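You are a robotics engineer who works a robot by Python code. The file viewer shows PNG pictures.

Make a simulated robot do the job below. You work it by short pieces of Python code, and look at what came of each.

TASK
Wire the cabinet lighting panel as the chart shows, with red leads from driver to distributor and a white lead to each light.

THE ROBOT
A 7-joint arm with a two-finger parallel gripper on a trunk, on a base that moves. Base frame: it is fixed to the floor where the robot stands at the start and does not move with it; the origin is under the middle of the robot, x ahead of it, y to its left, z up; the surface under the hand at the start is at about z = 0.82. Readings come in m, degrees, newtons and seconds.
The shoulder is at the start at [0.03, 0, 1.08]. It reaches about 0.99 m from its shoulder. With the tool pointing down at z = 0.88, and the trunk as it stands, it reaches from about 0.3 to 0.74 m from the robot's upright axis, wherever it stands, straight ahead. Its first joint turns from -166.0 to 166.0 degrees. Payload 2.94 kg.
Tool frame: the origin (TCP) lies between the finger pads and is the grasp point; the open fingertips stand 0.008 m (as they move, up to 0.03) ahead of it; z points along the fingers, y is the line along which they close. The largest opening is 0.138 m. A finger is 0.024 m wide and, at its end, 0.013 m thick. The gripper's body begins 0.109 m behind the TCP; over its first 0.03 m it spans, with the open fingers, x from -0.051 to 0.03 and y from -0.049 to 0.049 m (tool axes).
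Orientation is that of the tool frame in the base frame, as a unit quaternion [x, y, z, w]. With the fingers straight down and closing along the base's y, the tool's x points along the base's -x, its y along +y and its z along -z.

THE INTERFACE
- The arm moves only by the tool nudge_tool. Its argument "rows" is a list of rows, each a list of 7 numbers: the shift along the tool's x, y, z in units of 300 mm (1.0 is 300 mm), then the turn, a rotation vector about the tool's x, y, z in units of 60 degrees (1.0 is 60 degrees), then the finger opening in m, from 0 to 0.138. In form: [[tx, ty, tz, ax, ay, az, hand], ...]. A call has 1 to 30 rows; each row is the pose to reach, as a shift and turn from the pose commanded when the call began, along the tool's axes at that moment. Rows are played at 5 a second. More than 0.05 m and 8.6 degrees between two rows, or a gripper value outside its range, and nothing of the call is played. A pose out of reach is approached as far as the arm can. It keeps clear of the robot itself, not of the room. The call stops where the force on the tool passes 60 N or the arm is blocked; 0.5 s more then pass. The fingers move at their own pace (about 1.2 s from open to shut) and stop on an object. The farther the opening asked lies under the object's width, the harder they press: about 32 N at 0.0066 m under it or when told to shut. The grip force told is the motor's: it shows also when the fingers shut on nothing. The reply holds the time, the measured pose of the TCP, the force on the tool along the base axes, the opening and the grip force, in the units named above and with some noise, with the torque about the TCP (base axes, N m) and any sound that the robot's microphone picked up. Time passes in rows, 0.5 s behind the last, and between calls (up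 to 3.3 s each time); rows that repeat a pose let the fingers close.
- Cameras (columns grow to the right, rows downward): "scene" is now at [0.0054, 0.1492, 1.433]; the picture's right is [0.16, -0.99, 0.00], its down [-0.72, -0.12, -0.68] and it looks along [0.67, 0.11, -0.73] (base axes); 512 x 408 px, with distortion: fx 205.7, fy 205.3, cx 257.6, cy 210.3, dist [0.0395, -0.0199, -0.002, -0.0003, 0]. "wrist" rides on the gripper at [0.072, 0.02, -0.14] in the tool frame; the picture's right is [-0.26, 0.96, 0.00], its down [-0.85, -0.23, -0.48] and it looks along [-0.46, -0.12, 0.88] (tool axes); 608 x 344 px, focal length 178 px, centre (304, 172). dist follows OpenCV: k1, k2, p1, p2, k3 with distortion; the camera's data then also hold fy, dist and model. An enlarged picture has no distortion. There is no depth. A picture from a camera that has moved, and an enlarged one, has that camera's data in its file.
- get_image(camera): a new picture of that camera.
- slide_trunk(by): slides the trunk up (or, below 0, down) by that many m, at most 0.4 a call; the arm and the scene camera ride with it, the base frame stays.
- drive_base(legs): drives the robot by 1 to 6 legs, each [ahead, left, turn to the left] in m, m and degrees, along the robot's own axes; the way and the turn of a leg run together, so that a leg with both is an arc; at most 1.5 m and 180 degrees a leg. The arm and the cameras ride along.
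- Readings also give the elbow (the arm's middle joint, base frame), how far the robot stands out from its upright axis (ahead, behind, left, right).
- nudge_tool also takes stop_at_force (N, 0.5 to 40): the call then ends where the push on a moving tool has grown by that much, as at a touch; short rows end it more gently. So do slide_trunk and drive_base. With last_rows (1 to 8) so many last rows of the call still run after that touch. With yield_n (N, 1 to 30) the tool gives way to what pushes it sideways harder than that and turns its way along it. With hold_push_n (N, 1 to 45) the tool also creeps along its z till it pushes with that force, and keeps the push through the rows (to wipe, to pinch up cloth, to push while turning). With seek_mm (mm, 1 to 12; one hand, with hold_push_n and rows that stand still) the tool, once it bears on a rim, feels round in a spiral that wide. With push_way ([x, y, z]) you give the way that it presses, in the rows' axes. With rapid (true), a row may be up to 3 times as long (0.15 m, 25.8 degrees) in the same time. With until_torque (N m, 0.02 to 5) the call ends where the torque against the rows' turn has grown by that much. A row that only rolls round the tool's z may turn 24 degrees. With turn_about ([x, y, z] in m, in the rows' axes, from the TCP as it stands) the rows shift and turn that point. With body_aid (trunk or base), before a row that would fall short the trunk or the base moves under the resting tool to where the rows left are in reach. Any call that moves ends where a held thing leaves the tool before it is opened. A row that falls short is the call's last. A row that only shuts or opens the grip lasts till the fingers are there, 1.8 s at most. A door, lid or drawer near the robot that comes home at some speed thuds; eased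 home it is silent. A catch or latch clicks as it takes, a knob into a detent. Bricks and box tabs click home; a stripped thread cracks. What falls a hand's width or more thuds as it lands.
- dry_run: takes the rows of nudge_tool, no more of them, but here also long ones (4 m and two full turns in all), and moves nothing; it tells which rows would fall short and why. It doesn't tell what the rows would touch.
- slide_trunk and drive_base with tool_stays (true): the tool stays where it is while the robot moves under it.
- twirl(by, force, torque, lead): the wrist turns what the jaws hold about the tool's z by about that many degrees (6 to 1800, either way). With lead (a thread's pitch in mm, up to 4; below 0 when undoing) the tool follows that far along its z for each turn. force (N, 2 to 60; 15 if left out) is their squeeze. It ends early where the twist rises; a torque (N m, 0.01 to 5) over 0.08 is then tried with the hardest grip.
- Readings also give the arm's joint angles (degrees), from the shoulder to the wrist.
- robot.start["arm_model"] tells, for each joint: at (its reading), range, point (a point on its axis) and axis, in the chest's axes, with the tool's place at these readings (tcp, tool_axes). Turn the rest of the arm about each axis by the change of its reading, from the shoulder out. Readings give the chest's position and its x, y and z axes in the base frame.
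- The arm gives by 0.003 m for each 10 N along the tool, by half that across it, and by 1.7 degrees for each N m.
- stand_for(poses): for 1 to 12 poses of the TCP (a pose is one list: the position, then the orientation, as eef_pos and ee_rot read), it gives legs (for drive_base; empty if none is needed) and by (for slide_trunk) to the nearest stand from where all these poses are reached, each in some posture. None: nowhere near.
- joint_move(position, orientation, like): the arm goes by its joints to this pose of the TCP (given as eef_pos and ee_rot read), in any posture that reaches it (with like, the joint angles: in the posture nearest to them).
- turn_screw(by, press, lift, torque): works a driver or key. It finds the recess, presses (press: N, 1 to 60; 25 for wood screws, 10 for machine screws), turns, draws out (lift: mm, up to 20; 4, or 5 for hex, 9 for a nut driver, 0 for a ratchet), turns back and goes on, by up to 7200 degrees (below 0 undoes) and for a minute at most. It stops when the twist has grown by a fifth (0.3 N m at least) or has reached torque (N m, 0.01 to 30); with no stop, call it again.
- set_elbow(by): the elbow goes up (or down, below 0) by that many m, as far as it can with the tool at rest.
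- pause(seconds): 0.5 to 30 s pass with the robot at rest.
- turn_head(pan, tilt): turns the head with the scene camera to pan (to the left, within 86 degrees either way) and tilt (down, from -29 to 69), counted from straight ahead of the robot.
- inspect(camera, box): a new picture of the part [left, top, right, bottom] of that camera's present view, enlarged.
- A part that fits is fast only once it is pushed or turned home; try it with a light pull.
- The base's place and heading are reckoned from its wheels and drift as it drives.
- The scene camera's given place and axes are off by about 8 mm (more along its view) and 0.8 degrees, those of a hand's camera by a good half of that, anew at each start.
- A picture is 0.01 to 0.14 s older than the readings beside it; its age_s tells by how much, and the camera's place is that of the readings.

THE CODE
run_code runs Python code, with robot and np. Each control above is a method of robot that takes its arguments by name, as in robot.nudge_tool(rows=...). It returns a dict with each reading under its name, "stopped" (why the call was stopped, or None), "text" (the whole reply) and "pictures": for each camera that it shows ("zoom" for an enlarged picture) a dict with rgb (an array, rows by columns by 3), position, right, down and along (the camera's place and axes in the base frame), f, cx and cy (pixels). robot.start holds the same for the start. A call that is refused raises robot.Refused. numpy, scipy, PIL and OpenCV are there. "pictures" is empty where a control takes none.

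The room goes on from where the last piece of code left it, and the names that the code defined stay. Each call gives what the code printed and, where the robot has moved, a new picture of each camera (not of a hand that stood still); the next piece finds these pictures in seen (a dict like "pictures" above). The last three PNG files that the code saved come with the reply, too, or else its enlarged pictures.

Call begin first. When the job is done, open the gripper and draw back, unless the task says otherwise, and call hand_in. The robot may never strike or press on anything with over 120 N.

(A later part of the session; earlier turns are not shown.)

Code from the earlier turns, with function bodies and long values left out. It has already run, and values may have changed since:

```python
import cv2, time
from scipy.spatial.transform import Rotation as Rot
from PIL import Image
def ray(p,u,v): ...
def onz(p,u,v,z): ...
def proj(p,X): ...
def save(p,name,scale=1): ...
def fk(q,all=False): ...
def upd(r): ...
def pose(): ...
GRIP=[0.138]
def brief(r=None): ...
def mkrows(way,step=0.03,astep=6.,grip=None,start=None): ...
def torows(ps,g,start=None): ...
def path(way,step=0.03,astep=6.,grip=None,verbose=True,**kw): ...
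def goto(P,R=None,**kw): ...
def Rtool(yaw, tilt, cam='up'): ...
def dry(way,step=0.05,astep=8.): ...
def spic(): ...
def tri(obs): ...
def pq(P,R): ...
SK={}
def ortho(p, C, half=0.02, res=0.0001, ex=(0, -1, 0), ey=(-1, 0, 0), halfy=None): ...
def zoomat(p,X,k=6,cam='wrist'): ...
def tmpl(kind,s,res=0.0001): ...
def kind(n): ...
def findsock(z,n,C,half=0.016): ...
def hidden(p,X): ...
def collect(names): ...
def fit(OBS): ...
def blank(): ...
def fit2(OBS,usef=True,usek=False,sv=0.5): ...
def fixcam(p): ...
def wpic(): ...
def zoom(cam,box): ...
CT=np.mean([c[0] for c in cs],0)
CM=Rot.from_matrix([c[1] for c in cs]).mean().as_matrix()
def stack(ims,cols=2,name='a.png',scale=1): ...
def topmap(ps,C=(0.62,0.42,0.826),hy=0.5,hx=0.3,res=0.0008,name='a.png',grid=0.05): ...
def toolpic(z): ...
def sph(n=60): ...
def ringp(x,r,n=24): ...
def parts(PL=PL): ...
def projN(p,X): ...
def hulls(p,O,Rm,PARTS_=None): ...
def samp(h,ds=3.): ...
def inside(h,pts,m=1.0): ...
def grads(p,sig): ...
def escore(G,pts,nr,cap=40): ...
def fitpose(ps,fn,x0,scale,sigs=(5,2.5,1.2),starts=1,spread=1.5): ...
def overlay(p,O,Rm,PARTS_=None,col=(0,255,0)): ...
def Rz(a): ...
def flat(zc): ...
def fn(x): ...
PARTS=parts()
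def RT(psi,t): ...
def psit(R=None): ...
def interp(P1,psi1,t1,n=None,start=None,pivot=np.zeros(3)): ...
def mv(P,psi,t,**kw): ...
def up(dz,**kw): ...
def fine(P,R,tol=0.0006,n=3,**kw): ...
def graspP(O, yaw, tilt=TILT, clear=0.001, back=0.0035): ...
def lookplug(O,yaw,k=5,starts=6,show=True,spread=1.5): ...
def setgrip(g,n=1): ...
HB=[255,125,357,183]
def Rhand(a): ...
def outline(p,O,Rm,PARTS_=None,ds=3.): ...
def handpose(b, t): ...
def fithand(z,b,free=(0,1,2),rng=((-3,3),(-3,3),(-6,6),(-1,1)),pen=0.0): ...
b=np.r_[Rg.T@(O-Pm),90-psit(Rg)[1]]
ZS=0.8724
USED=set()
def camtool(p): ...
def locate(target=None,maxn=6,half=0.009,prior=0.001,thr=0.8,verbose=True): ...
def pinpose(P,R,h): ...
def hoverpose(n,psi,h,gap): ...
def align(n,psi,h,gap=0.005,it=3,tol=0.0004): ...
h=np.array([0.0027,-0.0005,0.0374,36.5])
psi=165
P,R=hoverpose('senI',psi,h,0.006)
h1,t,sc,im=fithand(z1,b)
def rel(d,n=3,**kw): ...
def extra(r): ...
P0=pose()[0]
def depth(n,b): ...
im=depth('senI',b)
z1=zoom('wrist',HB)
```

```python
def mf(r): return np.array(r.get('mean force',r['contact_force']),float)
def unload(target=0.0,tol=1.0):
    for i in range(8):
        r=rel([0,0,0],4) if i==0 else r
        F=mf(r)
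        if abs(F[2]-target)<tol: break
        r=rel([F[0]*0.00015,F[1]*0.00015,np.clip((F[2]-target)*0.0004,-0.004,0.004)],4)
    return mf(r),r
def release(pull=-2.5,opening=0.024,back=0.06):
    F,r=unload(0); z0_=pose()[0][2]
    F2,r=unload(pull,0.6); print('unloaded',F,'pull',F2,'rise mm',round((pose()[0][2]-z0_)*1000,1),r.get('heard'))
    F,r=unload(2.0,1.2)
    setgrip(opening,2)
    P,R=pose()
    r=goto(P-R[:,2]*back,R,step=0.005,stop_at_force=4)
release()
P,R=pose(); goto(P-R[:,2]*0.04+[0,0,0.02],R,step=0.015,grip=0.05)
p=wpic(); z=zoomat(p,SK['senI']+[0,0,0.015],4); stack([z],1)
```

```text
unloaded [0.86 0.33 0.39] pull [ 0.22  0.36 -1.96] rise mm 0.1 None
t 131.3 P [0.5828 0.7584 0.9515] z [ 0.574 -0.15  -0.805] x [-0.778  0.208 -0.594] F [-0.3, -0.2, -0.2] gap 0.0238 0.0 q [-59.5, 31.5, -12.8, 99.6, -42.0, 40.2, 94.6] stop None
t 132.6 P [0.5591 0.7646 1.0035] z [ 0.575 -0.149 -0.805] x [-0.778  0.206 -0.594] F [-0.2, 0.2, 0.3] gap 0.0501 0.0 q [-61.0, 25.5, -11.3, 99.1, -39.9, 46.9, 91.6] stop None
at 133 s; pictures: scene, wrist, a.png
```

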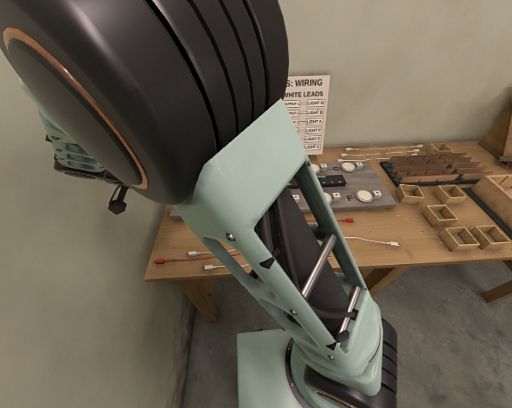

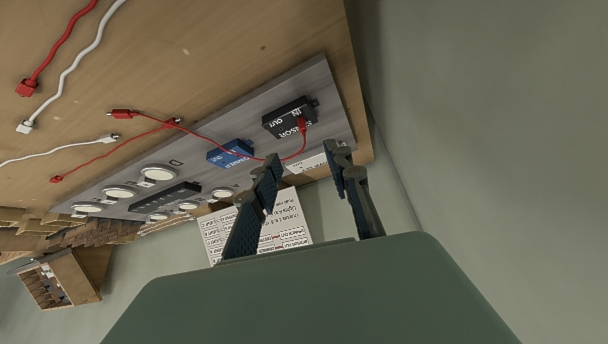

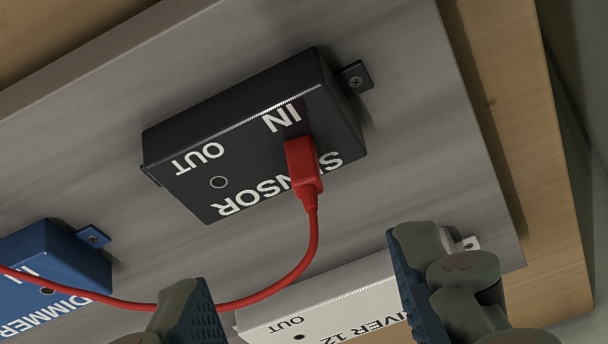

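```python
mv([0.50,0.62,1.04],180,0,grip=0.1)
pa=wpic()
mv([0.50,0.30,1.04],180,0)
pb=wpic(); s=spic(); zs=zoomat(s,[0.6,0.6,0.87],4,'scene'); save(zs,'b.png',1.5)
stack([ortho(pa,[0.58,0.6,0.826],0.22,0.0006,halfy=0.15),ortho(pb,[0.58,0.6,0.826],0.22,0.0006,halfy=0.15)])
```

```text
t 134.8 P [0.499  0.6204 1.0416] z [ 0.     0.008 -1.   ] x [-1.     0.008  0.   ] F [-0.1, 1.0, -0.2] gap 0.0995 0.0 q [-29.2, 13.2, -2.6, 100.9, 1.1, 65.9, 26.3] stop None
t 137.7 P [0.5038 0.3009 1.0406] z [-0.004 -0.006 -1.   ] x [-1.    -0.002  0.004] F [0.6, 1.2, 0.4] gap 0.0995 0.2 q [-1.4, 9.2, -18.9, 106.3, 2.8, 65.1, -18.9] stop None
at 138 s; pictures: scene, wrist, b.png, a.png
```

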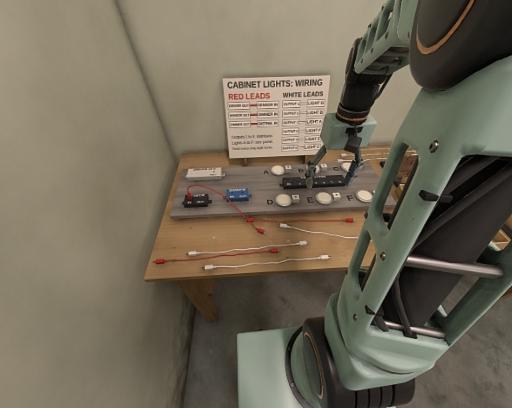

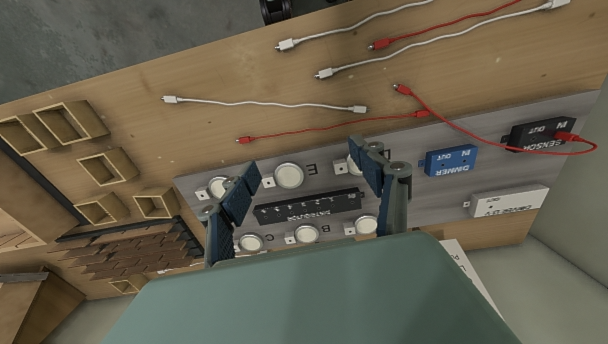

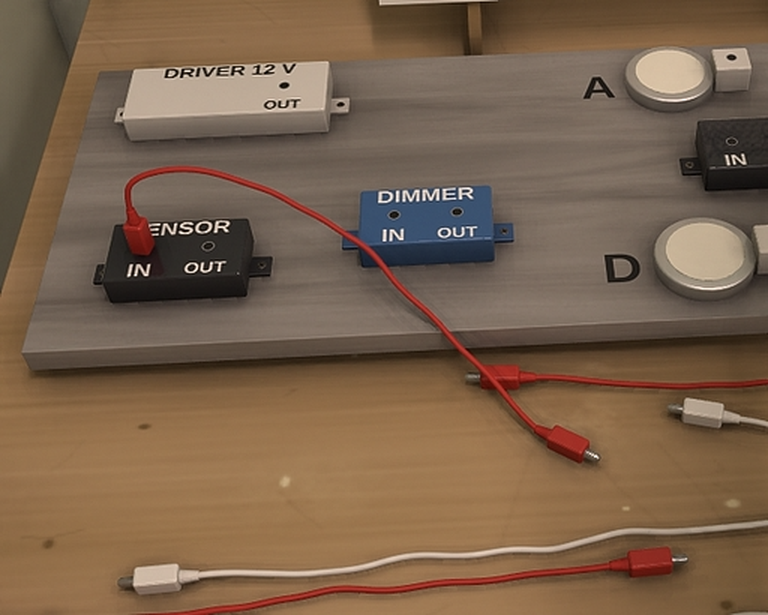

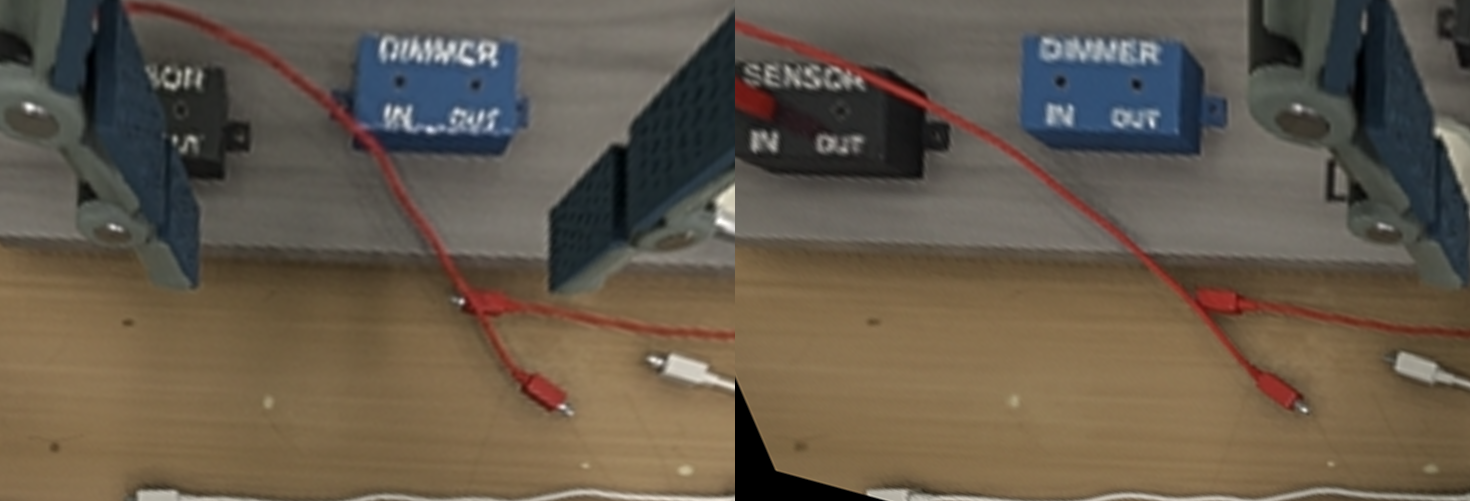

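```python
def Rplug(yaw,pitch=0,roll=0): return Rot.from_euler('ZYX',[yaw,pitch,roll],degrees=True).as_matrix()  # pitch>0: pin down
ALLP=np.vstack(PARTS[:2])
def rest(zs):
    def fn(x):
        Rm=Rplug(x[2],x[3],x[4]); return np.array([x[0],x[1],zs-(ALLP@Rm[2]).min()]),Rm
    return fn
def fitrest(zs_,O,yaw,zs=0.82,starts=6,spread=1.5,pr=(0,0)):
    x,sc=fitpose(zs_,rest(zs),[O[0],O[1],yaw,pr[0],pr[1]],[.002,.002,4,3,4],starts=starts,spread=spread)
    On,Rm=rest(zs)(x); print('plug',On,'ypr',x[2:].round(1),'score',round(sc,2))
    return On,Rm,x[2:],[overlay(z,On,Rm) for z in zs_]
O=np.array([0.487,0.481,0.826]); yaw=232
mv([0.50,0.44,0.96],200,0,grip=0.06)
p=wpic(); zA=zoomat(p,O+[0.008,0.01,0],6)
G=graspP(O,yaw,48); Rg=RT(yaw,48)
mv(G-Rg[:,2]*0.03+[0,0,0.06],yaw,48,grip=0.05)
p=wpic(); zB=zoomat(p,O+[0.008,0.01,0],6)
O,Rm,ypr,ims=fitrest([zA,zB],O,yaw)
stack(ims)
print(tri([(pa,*proj(pa,[0.58+(250-240)*.0006,0.6+(367-100)*0.0006,0.826])),(pb,*proj(pb,[0.58+(250-250)*.0006,0.6+(367-100)*0.0006,0.826]))]))
```

```text
t 139.4 P [0.4983 0.4392 0.9621] z [-0.001 -0.006 -1.   ] x [-0.94  -0.341  0.003] F [0.5, 0.2, 0.3] gap 0.0599 0.0 q [-11.7, 11.8, -8.9, 117.2, 1.9, 51.3, -18.5] stop None
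t 142.1 P [0.5209 0.5235 0.9288] z [-0.454 -0.583 -0.674] x [-0.413 -0.532  0.739] F [-0.2, -1.0, -0.3] gap 0.0495 0.2 q [-28.3, 50.4, -3.5, 74.4, -17.2, 98.6, -23.2] stop None
plug [0.4898 0.4852 0.827 ] ypr [231.5  -2.    2.9] score 0.57
(array([0.5821, 0.7591, 0.8281]), [0.0027, 0.0027])
at 142 s; pictures: scene, wrist, a.png
```

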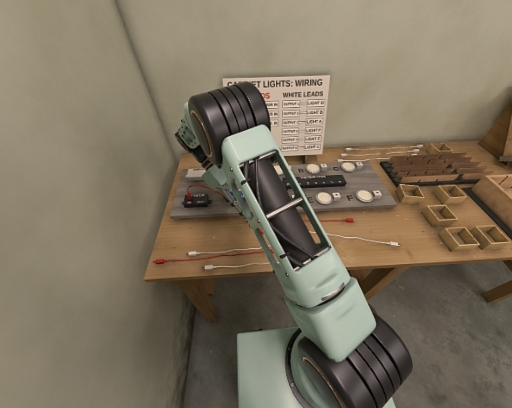

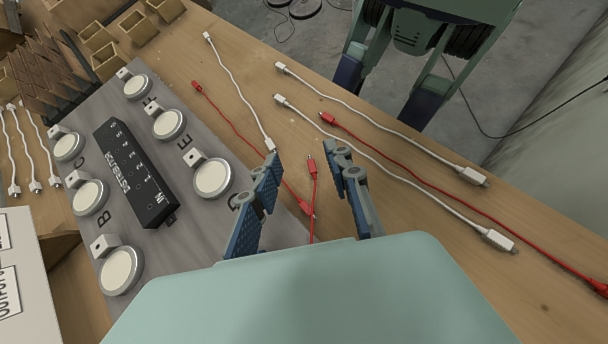

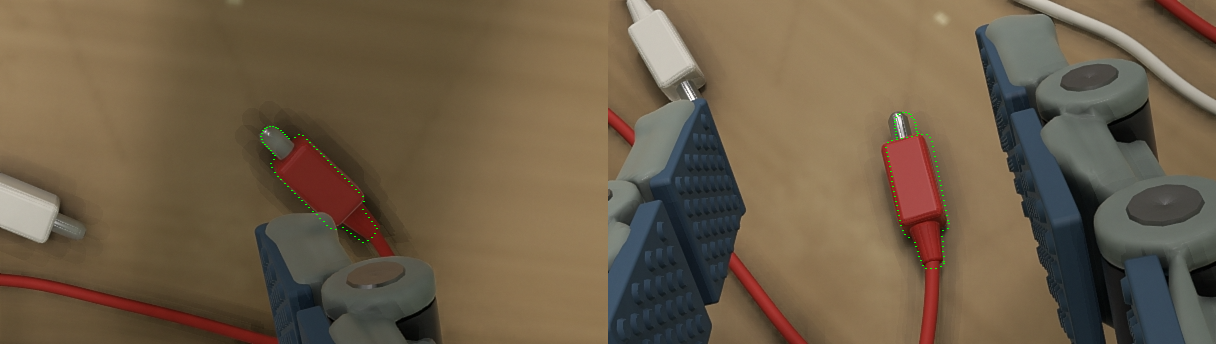

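```python
def approach(O,yaw,tilt,opening=0.03,clear=0.001,back=0.0035):
    R=RT(yaw,tilt); G=graspP(O,yaw,tilt,clear,back)
    r=goto(G+[0,0,0.035]-R[:,2]*0.01,R,grip=max(opening,0.036),step=0.012,stop_at_force=4)
    O,yaw,im0=lookplug(O,yaw,k=6,starts=5,show=False)
    R=RT(yaw,tilt); G=graspP(O,yaw,tilt,clear,back)
    r=goto(G+[0,0,0.013],R,grip=opening,step=0.006,stop_at_force=4,verbose=False)
    if r['stopped']: print(r['stopped'])
    O,yaw,im1=lookplug(O,yaw,k=6,starts=3,show=False,spread=0.8)
    stack([im0,im1]); return O,yaw
def grasp(O,yaw,tilt,clear=0.001,back=0.0035):
    R=RT(yaw,tilt); G=graspP(O,yaw,tilt,clear,back)
    fine(G+[0,0,0.007],R,n=2)
    r=goto(G,R,step=0.002,stop_at_force=3,verbose=False)
    if r['stopped']: print(r['stopped'][:60],pose()[0]-G)
    rel([0,0,0],2)
    O,yaw,im=lookplug(O,yaw,k=6,starts=2,show=False,spread=0.5)
    P,R=pose(); print('G err mm',((P-graspP(O,yaw,tilt,clear,back))*1000).round(1))
    setgrip(0.0,2); rel([0,0,0],2); brief()
    z0=zoom('wrist',HB); Pc,Rg=camtool(z0); Pm=(pose()[0]+Pc)/2
    b=np.r_[Rg.T@(O-Pm),90-psit(Rg)[1]]; b[1]=-0.0006
    h,t,sc,im2=fithand(z0,b,(0,1)); b=h
    h,t,sc,im2=fithand(z0,b); print('b',b,'free pitch',t.round(2),round(sc,2))
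    stack([im,im2]); return b,z0
O,yaw=approach(O,231.5,48)
```

```text
t 144.0 P [0.5142 0.5188 0.8922] z [-0.463 -0.58  -0.67 ] x [-0.417 -0.525  0.742] F [0.6, -0.3, 0.6] gap 0.0358 0.1 q [-28.0, 52.9, -3.5, 76.8, -16.9, 94.4, -21.4] stop None
plug [0.4886 0.4849 0.827 ] 233.9 score 0.78
plug [0.4891 0.4843 0.827 ] 234.0 score 0.72
at 146 s; pictures: scene, wrist, a.png
```

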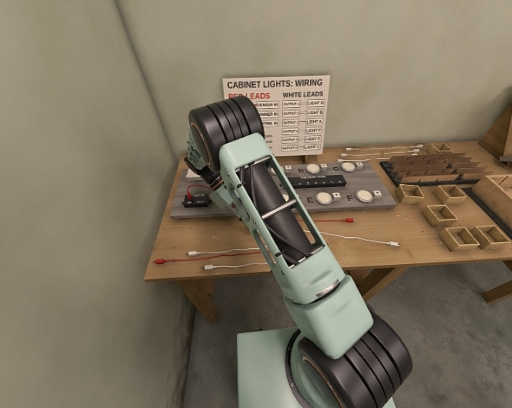

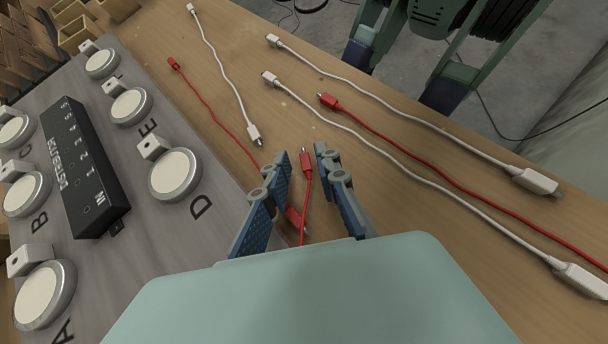

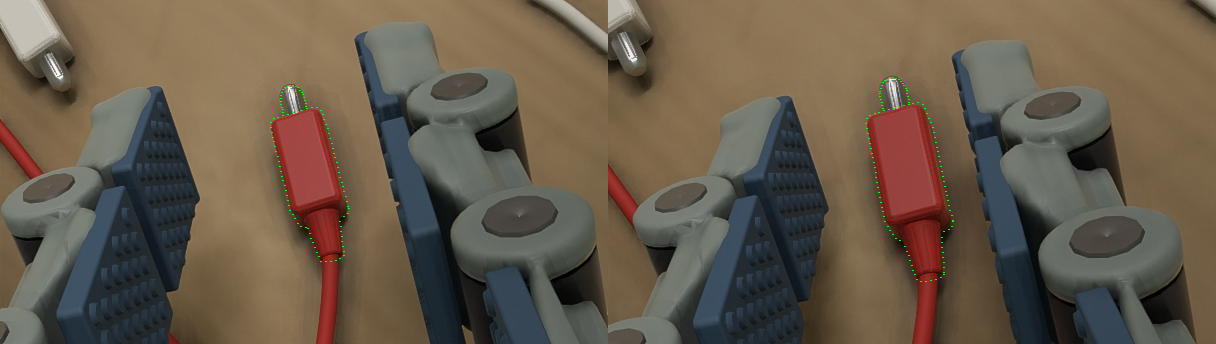

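```python
O[2]=0.826
O,yaw,_=lookplug(O,yaw,k=6,starts=2,show=False,spread=0.5)
b,z0=grasp(O,yaw,48)
up(0.05,step=0.01)
```

```text
plug [0.4889 0.4839 0.826 ] 233.9 score 0.75
stopped in row 5: the force on the tool changed by as much a [ 0.0002 -0.0017  0.0002]
plug [0.489 0.484 0.826] 233.9 score 0.73
G err mm [ 0.  -1.8  0.2]
t 150.7 P [0.5083 0.5086 0.8492] z [-0.435 -0.593 -0.677] x [-0.402 -0.545  0.736] F [-0.2, -0.2, 0.2] gap 0.0121 32.1 q [-28.1, 55.2, -3.3, 80.2, -18.3, 87.9, -20.8] stop None
b [ 0.0046 -0.001   0.0392 42.76  ] free pitch [-0.1   0.07  1.05  0.  ] 0.88
t 152.3 P [0.5078 0.5113 0.8988] z [-0.438 -0.597 -0.672] x [-0.398 -0.542  0.74 ] F [-0.3, 0.5, 0.4] gap 0.0121 31.7 q [-28.3, 50.5, -3.3, 80.2, -18.5, 92.8, -22.4] stop None
at 152 s; pictures: scene, wrist, a.png
```

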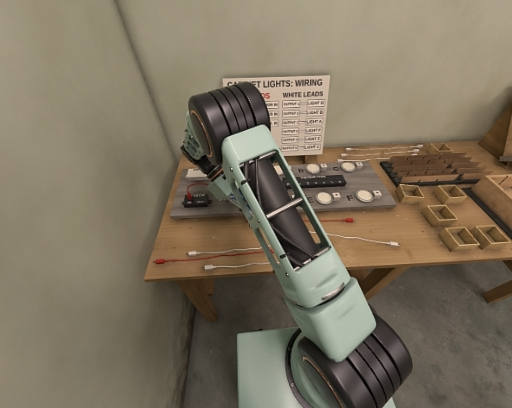

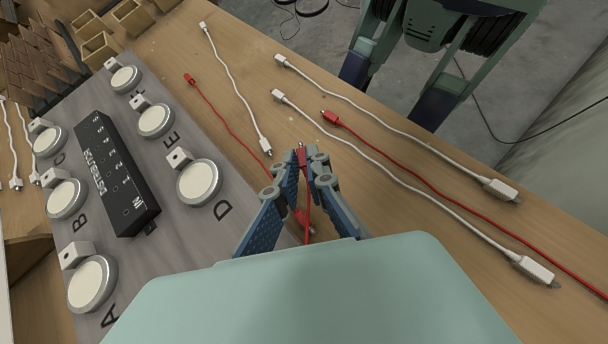

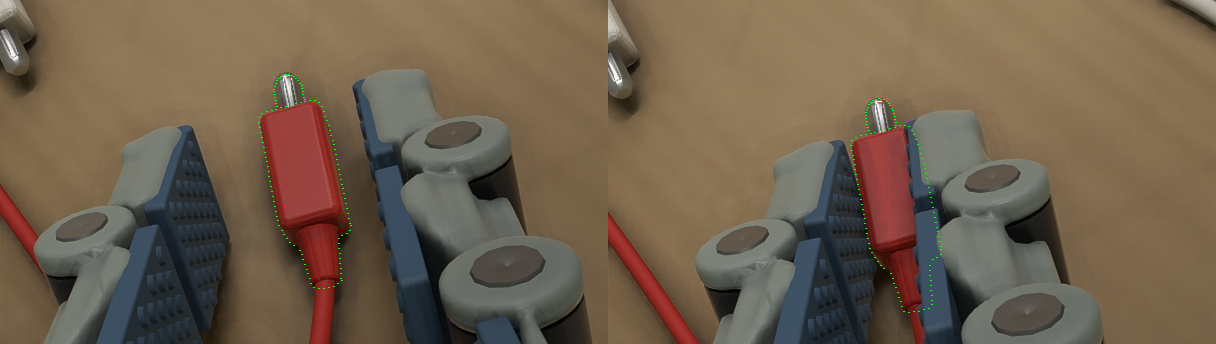

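```python
def carry(wps,h,**kw):
    P,R=pose(); st=(P,*psit()); way=[]
    for O_,psi,t in wps:
        if t is None: t=-h[3]
        P1=np.array(O_,float)-RT(psi,t)@h[:3]
        way+=interp(P1,psi,t,start=st,pivot=h[:3]); st=(P1,psi,t)
    return way
way=carry([([0.56,0.53,0.93],235,0),([0.66,0.55,0.94],240,None),(SK['drv']+[0,0,0.04],250,None)],b)
dry(way)
r=path(way)
z1=zoom('wrist',HB); h,t,sc,im=fithand(z1,b); print(h,t,sc)
s=spic(); zs=zoomat(s,[0.68,0.66,0.9],4,'scene'); save(zs,'b.png'); stack([im],1)
```

```text
every row is in reach
t 157.5 P [0.7825 0.6407 0.9441] z [ 0.237  0.64  -0.731] x [-0.252 -0.686 -0.682] F [0.2, 0.7, -1.0] gap 0.0121 31.9 q [5.3, 51.5, 18.4, 69.1, 34.2, 47.0, -86.9] stop None
[ 0.0054 -0.0006  0.0374 49.0074] [-0.8868  0.4038  6.2473  0.    ] 0.8495894074440002
at 158 s; pictures: scene, wrist, b.png, a.png
```

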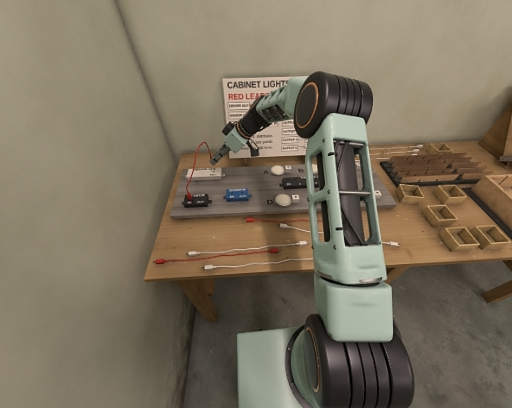

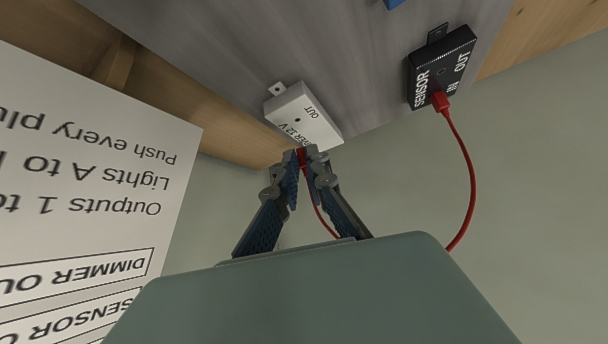

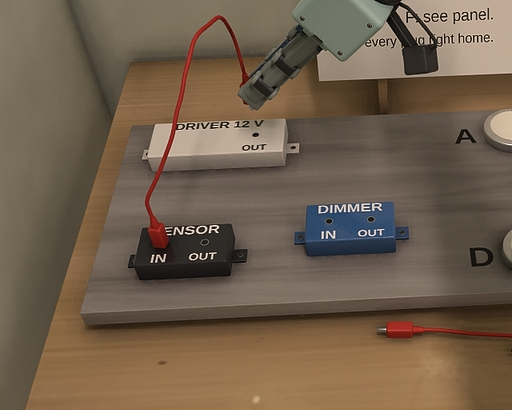

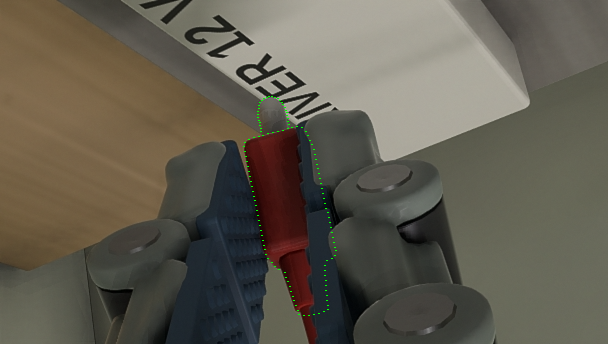

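```python
def crop(z): return np.array(z['rgb']).astype(np.uint8)[85:325,225:325]
z2=zoom('wrist',HB)
for zz in (z0,z1,z2):
    h_,t,sc,im=fithand(zz,b); print(h_,t,sc)
im=np.hstack([crop(z0),crop(z1)]); im=cv2.resize(im,None,fx=4,fy=4,interpolation=cv2.INTER_CUBIC)
im=(255*(im/255.)**0.7).astype(np.uint8)
for v in range(0,960,80): im[v,::4]=(0,255,0)
Image.fromarray(im).save('a.png')
```

```text
[ 0.0047 -0.0009  0.0389 43.8139] [-0.0976  0.0675  1.0539  0.    ] 0.8816915154457092
[ 0.0054 -0.0006  0.0374 49.0074] [-0.8868  0.4038  6.2473  0.    ] 0.8495894074440002
[ 0.0053 -0.0006  0.0375 48.4373] [-0.848   0.4045  5.6773  0.    ] 0.8484596014022827
at 158 s; pictures: a.png
```

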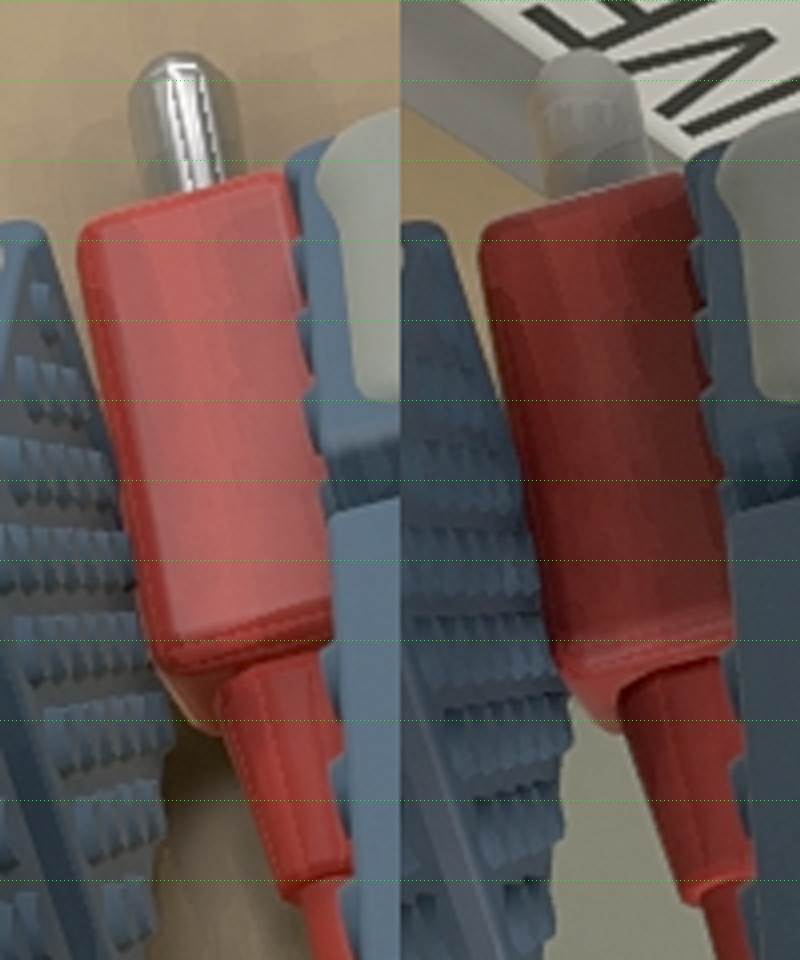

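```python
def checkhand(b,show=True):
    z1=zoom('wrist',HB); h,t,sc,im=fithand(z1,b,(1,2)); print('hand',h,'dy,dpitch',t[1:3].round(2),'sc',round(sc,2)); 
    return h,t,sc,im
def push(n,fmax=16.5):
    P0=pose()[0]; heard=[]; log=[]
    for i in range(22):
        d=0.004 if i==0 else 0.002
        r=rel([0,0,-d],4); F=mf(r); dz=(P0-pose()[0])[2]
        if r.get('heard'): heard.append(r['heard'])
        log.append('%.1f:%.1f/%.1f%s'%(dz*1000,F[2],np.linalg.norm(F[:2]),'*' if r.get('heard') else ''))
        if r['stopped'] or F[2]>fmax or np.linalg.norm(F[:2])>9: break
        if not heard and F[2]>9 and dz<0.0062: print('on the rim?'); break
    print(' '.join(log),heard,r['stopped'])
    return ('snap' in str(heard)) and dz>0.011
def insert(n,psi,b,auto=True):
    h,t,sc,im=checkhand(b)
    if abs(t[2])>3 or sc<0.5: 
        print('hand changed?'); stack([im],1)
        if auto: return False
        h=b
    P,R=hoverpose(n,psi,h,0.005)
    r=goto(P+[0,0,0.004],R,step=0.006,stop_at_force=4,verbose=False)
    if r['stopped']: print('stopped on the way down'); return False
    fine(P,R,n=2)
    e=align(n,psi,h); za=zoom('wrist',HB)
    ok=push(n); zb=zoom('wrist',HB); stack([za,zb])
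    if ok: USED.add(n)
    print('OK' if ok else 'NOT OK'); return ok
ok=insert('drv',250,b)
```

```text
hand [ 0.0048 -0.0007  0.039  43.7594] dy,dpitch [0.24 1.  ] sc 0.79
seen [('drv', 0.95), ('senO', 0.96)] shift mm [ 0.16 -1.54 -0.82] res [0.03, 0.11]
tip error mm [0.21 1.76 1.43] axis [ 0.003  0.001 -1.   ]
seen [('drv', 0.97), ('senO', 0.96)] shift mm [-0.93 -0.22 -0.68] res [0.01, 0.04]
tip error mm [ 0.03 -0.02  0.08] axis [ 0.004 -0.    -1.   ]
1.9:-0.1/0.0 5.0:0.3/1.0 5.9:1.9/0.4 6.5:3.9/0.3 8.0:4.9/0.5 8.5:5.8/0.3 8.4:8.5/1.0 9.8:10.2/1.1 12.1:8.1/0.9* 12.6:10.0/1.4 12.7:11.9/1.7 12.8:15.8/2.5 12.9:18.4/2.5 ['snap'] None
OK
at 173 s; pictures: scene, wrist, a.png
```

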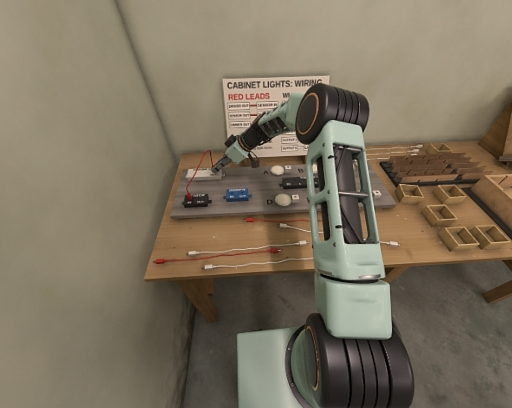

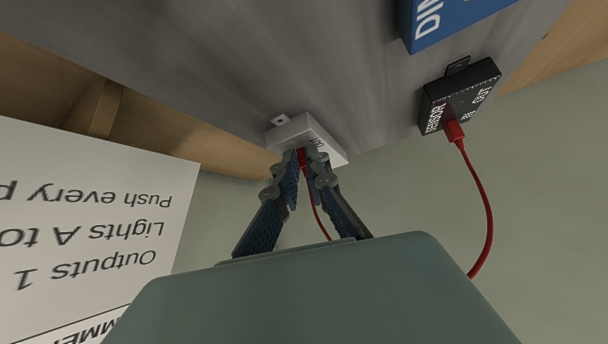

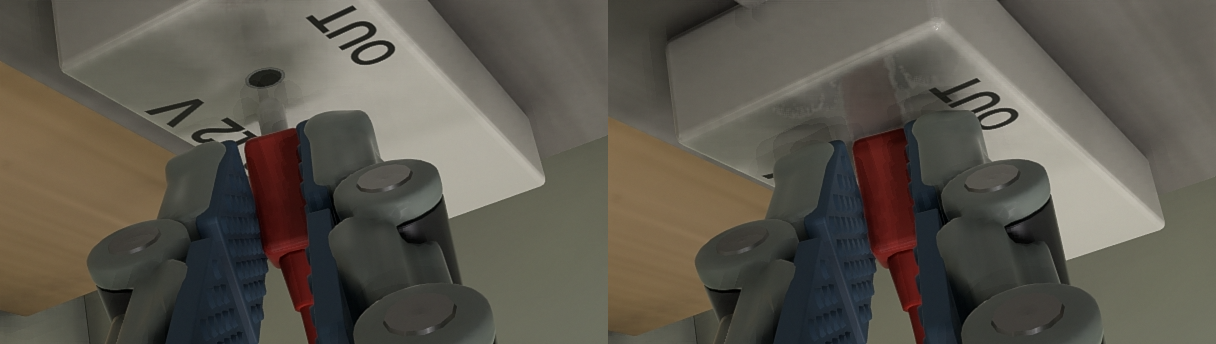

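```python
release()
P,R=pose(); goto(P-R[:,2]*0.04+[0,0,0.02],R,step=0.015,grip=0.05)
p=wpic(); z=zoomat(p,SK['drv']+[0,0,0.015],4)
mv([0.55,0.30,1.02],250,0)
s=spic(); zs=zoomat(s,[0.68,0.62,0.9],4,'scene'); save(zs,'b.png'); stack([z],1)
```

```text
unloaded [0.09 0.45 0.29] pull [-0.51 -0.3  -2.66] rise mm 0.1 None
t 186.4 P [0.7648 0.6022 0.9472] z [ 0.242  0.649 -0.722] x [-0.248 -0.678 -0.692] F [-0.3, -0.3, 0.3] gap 0.024 0.1 q [10.7, 48.4, 19.7, 75.6, 36.8, 46.8, -92.9] stop None
t 187.7 P [0.7575 0.5769 0.995 ] z [ 0.242  0.649 -0.722] x [-0.248 -0.678 -0.692] F [-0.3, -0.1, 0.6] gap 0.0502 0.1 q [13.3, 43.4, 19.5, 75.9, 36.0, 51.9, -91.0] stop None
t 190.7 P [0.5505 0.2992 1.0219] z [-0.001  0.004 -1.   ] x [-0.339 -0.941 -0.004] F [0.9, 0.0, -1.1] gap 0.0502 0.0 q [15.9, 16.7, 1.5, 99.0, -0.3, 64.2, -84.8] stop None
at 191 s; pictures: scene, wrist, b.png, a.png
```

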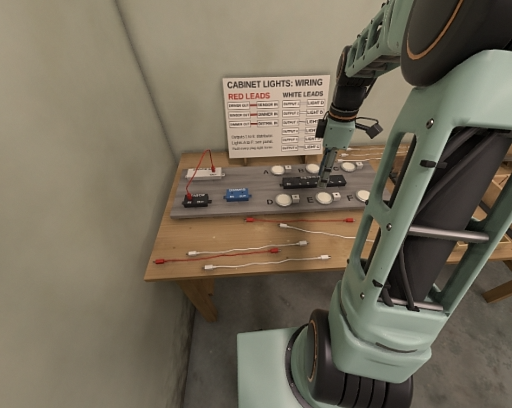

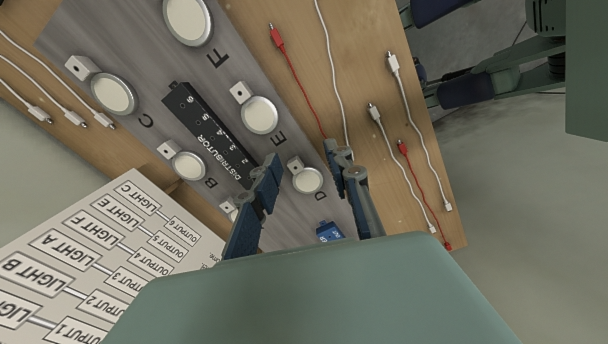

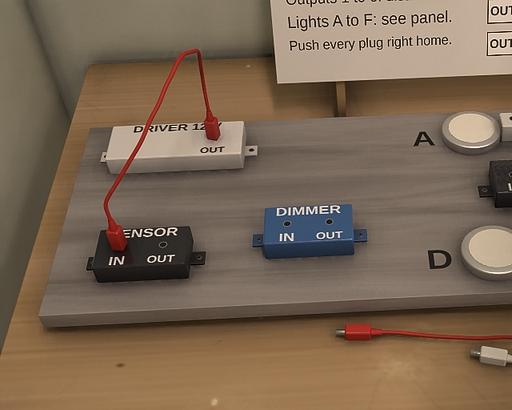

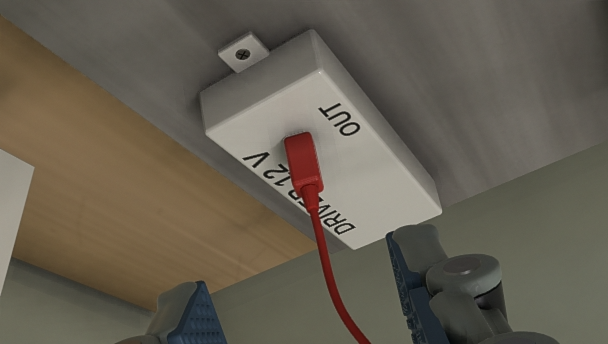

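```python
def pregrasp(O,yaw,tilt=55,h=0.07,**kw):
    R=RT(yaw,tilt); G=graspP(O,yaw,tilt); way=interp(G-R[:,2]*0.02+[0,0,h],yaw,tilt)
    return path(way,**kw)
O=np.array([0.507,0.155,0.826]); yaw=265
pregrasp(O,yaw,grip=0.045)
O,yaw,_=lookplug(O,yaw,k=6,spread=2.5)
O,yaw=approach(O,yaw,55)
```

```text
t 193.4 P [0.5096 0.2043 0.929 ] z [-0.073 -0.822 -0.565] x [-0.051 -0.563  0.825] F [-1.2, 0.0, 0.2] gap 0.0446 0.1 q [-13.3, 33.3, -13.9, 116.6, -60.2, 58.1, -37.9] stop None
plug [0.5079 0.1537 0.826 ] 263.9 score 0.8
t 195.4 P [0.5136 0.197  0.8874] z [-0.091 -0.81  -0.579] x [-0.061 -0.576  0.815] F [0.1, 0.3, -0.2] gap 0.0361 0.0 q [-11.8, 39.2, -14.0, 115.0, -60.8, 54.6, -34.6] stop None
plug [0.5091 0.1537 0.826 ] 263.8 score 0.79
plug [0.5093 0.1544 0.826 ] 263.9 score 0.73
at 197 s; pictures: scene, wrist, a.png
```

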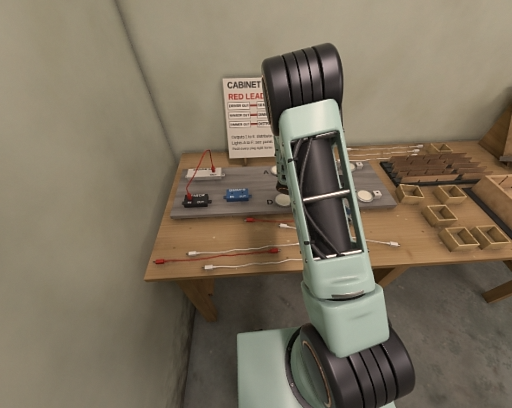

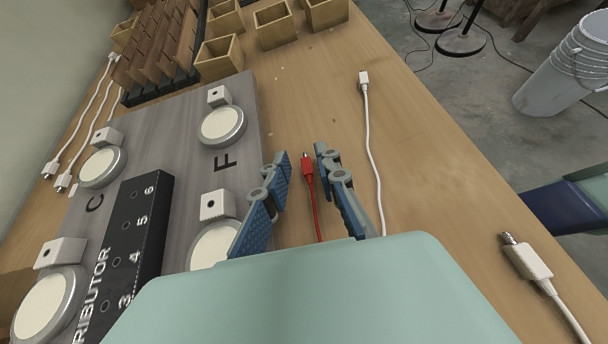

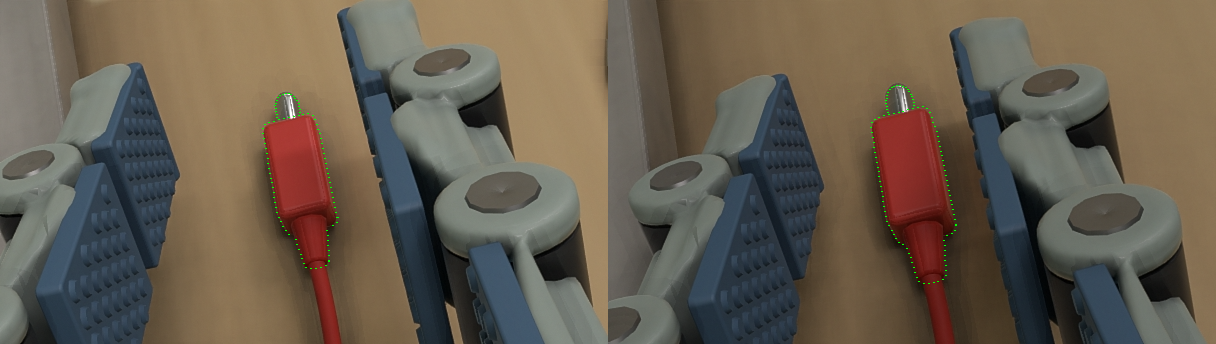

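```python
b,z0=grasp(O,yaw,55)
up(0.04,step=0.01)
way=carry([([0.50,0.26,1.02],265,40),([0.49,0.40,1.14],265,35)],b)
r=path(way,step=0.02)
s=spic(); zs=zoomat(s,[0.5,0.52,0.95],2.5,'scene'); save(zs,'b.png')
```

```text
plug [0.5092 0.1561 0.826 ] 263.7 score 0.72
G err mm [ 0.4 -2.   0.1]
t 201.3 P [0.5133 0.1876 0.8472] z [-0.091 -0.815 -0.572] x [-0.061 -0.569  0.82 ] F [-0.8, -0.2, 1.4] gap 0.0121 32.0 q [-11.6, 45.5, -14.7, 113.7, -62.9, 51.7, -29.9] stop None
b [ 0.0012 -0.0005  0.0383 34.9103] free pitch [ 0.35 -0.05 -3.35  0.  ] 0.81
t 202.7 P [0.513  0.1891 0.8869] z [-0.089 -0.815 -0.572] x [-0.058 -0.569  0.82 ] F [0.6, 0.6, 0.2] gap 0.0121 31.5 q [-11.6, 39.6, -14.7, 114.9, -61.5, 54.3, -34.5] stop None
t 208.7 P [0.4925 0.4237 1.1686] z [-0.055 -0.577 -0.815] x [-0.069 -0.812  0.58 ] F [-0.2, 0.2, 0.0] gap 0.0121 31.6 q [-21.0, 8.8, 1.2, 93.3, -31.4, 95.0, -61.2] stop None
at 210 s; pictures: scene, wrist, a.png, b.png
```

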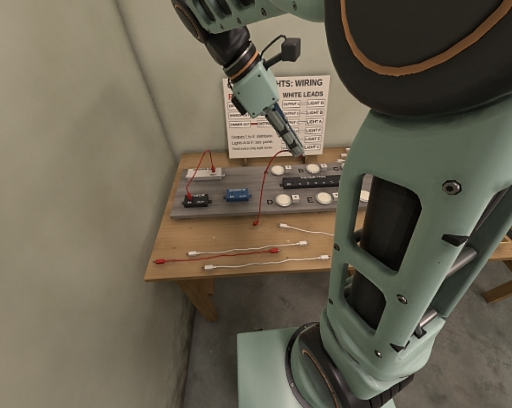

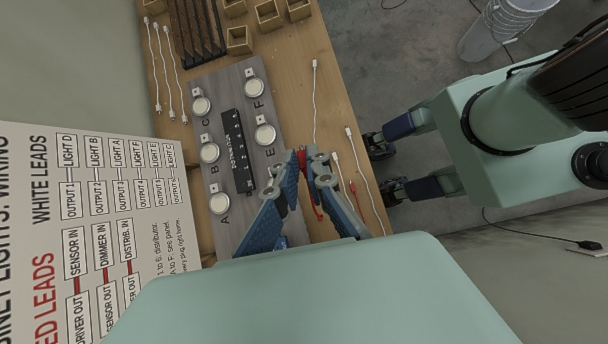

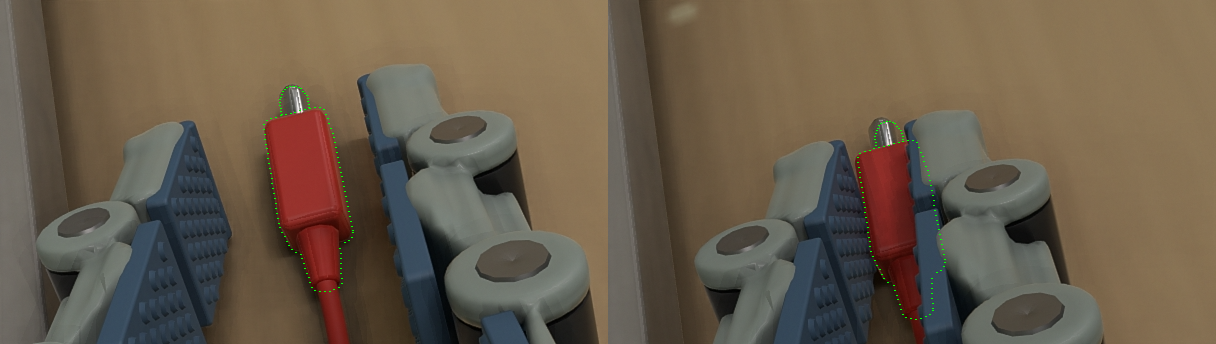

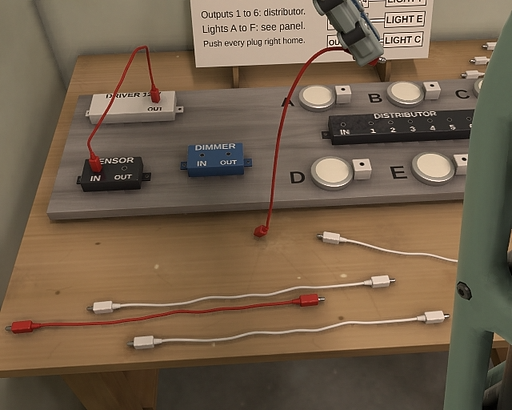

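```python
way=carry([([0.49,0.40,1.16],265,35),([0.485,0.46,1.16],265,35)],b); r=path(way,step=0.01)
upd(robot.pause(seconds=2))
s=spic(); z1=zoomat(s,[0.5,0.52,0.95],2.5,'scene')
way=carry([([0.485,0.45,1.13],265,35),([0.485,0.39,1.09],265,35),([0.49,0.31,1.02],265,30)],b); r=path(way,step=0.008)
s=spic(); z2=zoomat(s,[0.5,0.52,0.9],2.5,'scene'); stack([z1,z2])
```

```text
t 212.7 P [0.4842 0.483  1.192 ] z [-0.046 -0.572 -0.819] x [-0.076 -0.816  0.574] F [-1.2, -0.1, 0.2] gap 0.0121 31.5 q [-25.5, 11.3, 4.5, 86.2, -29.9, 102.2, -56.5] stop None
t 222.9 P [0.4912 0.3298 1.0523] z [-0.046 -0.496 -0.867] x [-0.074 -0.864  0.498] F [0.4, 0.2, -0.4] gap 0.0121 32.2 q [-10.8, 8.4, -4.3, 111.3, -30.6, 69.7, -65.8] stop None
at 223 s; pictures: scene, wrist, a.png
```

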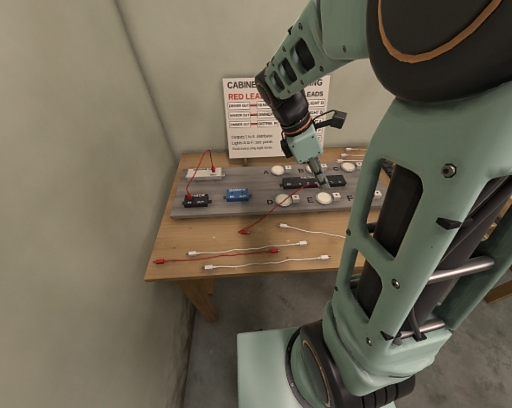

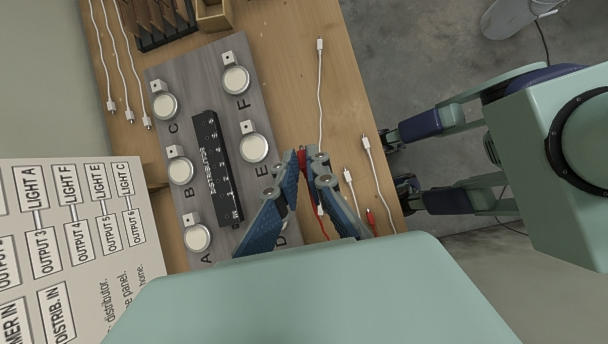

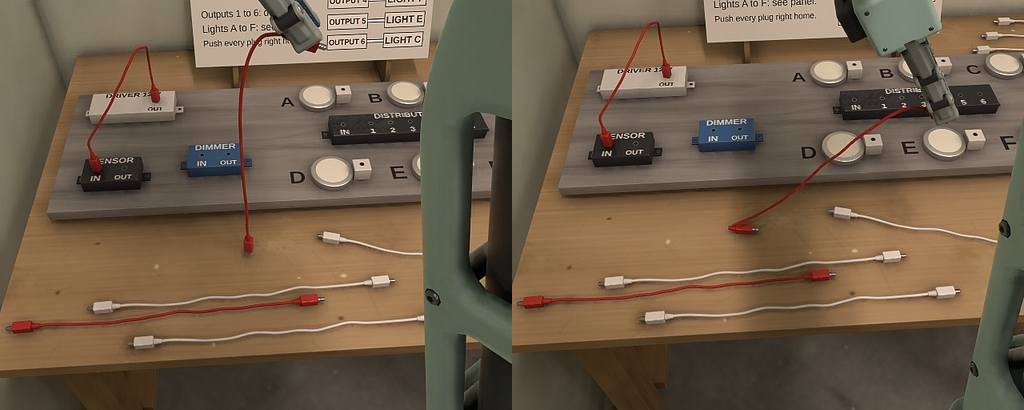

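```python
z2=zoomat(s,[0.49,0.55,0.84],6,'scene')
way=carry([([0.52,0.29,0.98],265,0),([0.56,0.30,0.95],262,None)],b); r=path(way,step=0.015)
s=spic(); z3=zoomat(s,[0.52,0.5,0.86],3.5,'scene'); stack([z2,z3])
```

```text
t 226.1 P [0.5589 0.2807 0.9831] z [ 0.085  0.566 -0.82 ] x [-0.106 -0.813 -0.573] F [0.1, -0.3, -0.5] gap 0.0121 31.7 q [28.5, 31.2, -6.9, 92.6, 35.3, 77.0, -132.1] stop None
at 226 s; pictures: scene, wrist, a.png
```

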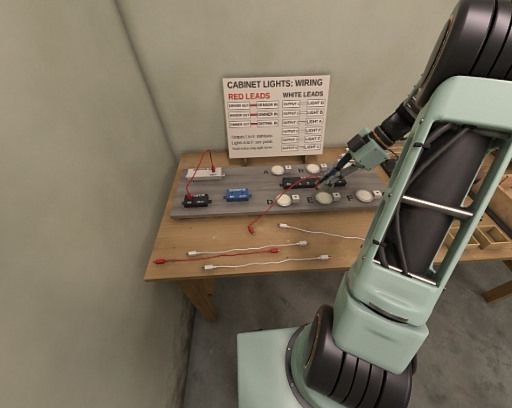

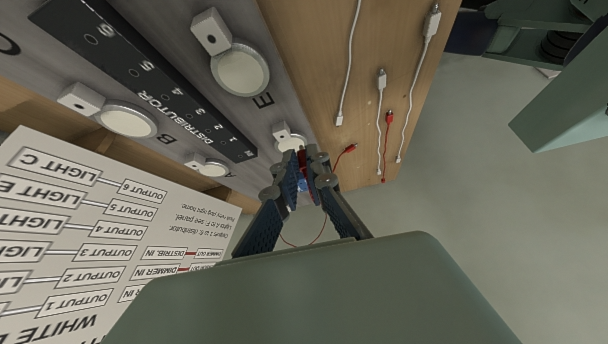

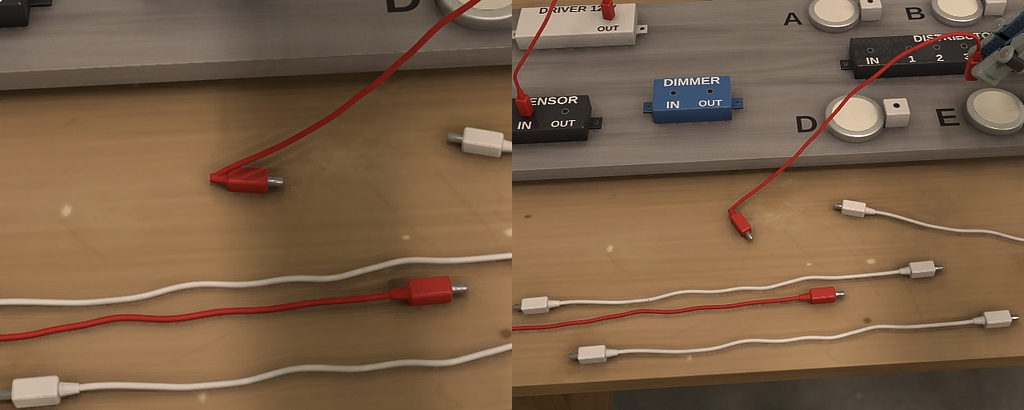

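```python
way=carry([([0.55,0.255,0.95],262,None)],b); r=path(way,step=0.008)
s=spic(); z2=zoomat(s,[0.52,0.5,0.86],3.5,'scene')
way=carry([([0.60,0.33,0.95],255,None),(SK['dIN']+[0,0,0.035],245,None)],b); r=path(way,step=0.012)
s=spic(); z3=zoomat(s,[0.54,0.48,0.86],3.5,'scene'); stack([z2,z3],name='b.png')
h,t,sc,im=checkhand(b); stack([im],1)
```

```text
t 227.8 P [0.5456 0.2337 0.9826] z [ 0.079  0.567 -0.82 ] x [-0.114 -0.812 -0.572] F [0.4, -0.2, -0.1] gap 0.0121 31.7 q [32.7, 34.0, -7.9, 88.0, 33.6, 81.1, -134.6] stop None
t 232.3 P [0.6877 0.342  0.9393] z [ 0.244  0.519 -0.819] x [-0.348 -0.741 -0.574] F [-0.3, -0.1, 0.3] gap 0.0121 31.9 q [19.8, 40.4, -3.5, 84.3, 43.4, 61.9, -111.2] stop None
hand [ 0.0016 -0.0008  0.0381 36.1855] dy,dpitch [-0.25  1.28] sc 0.9
at 232 s; pictures: scene, wrist, b.png, a.png
```

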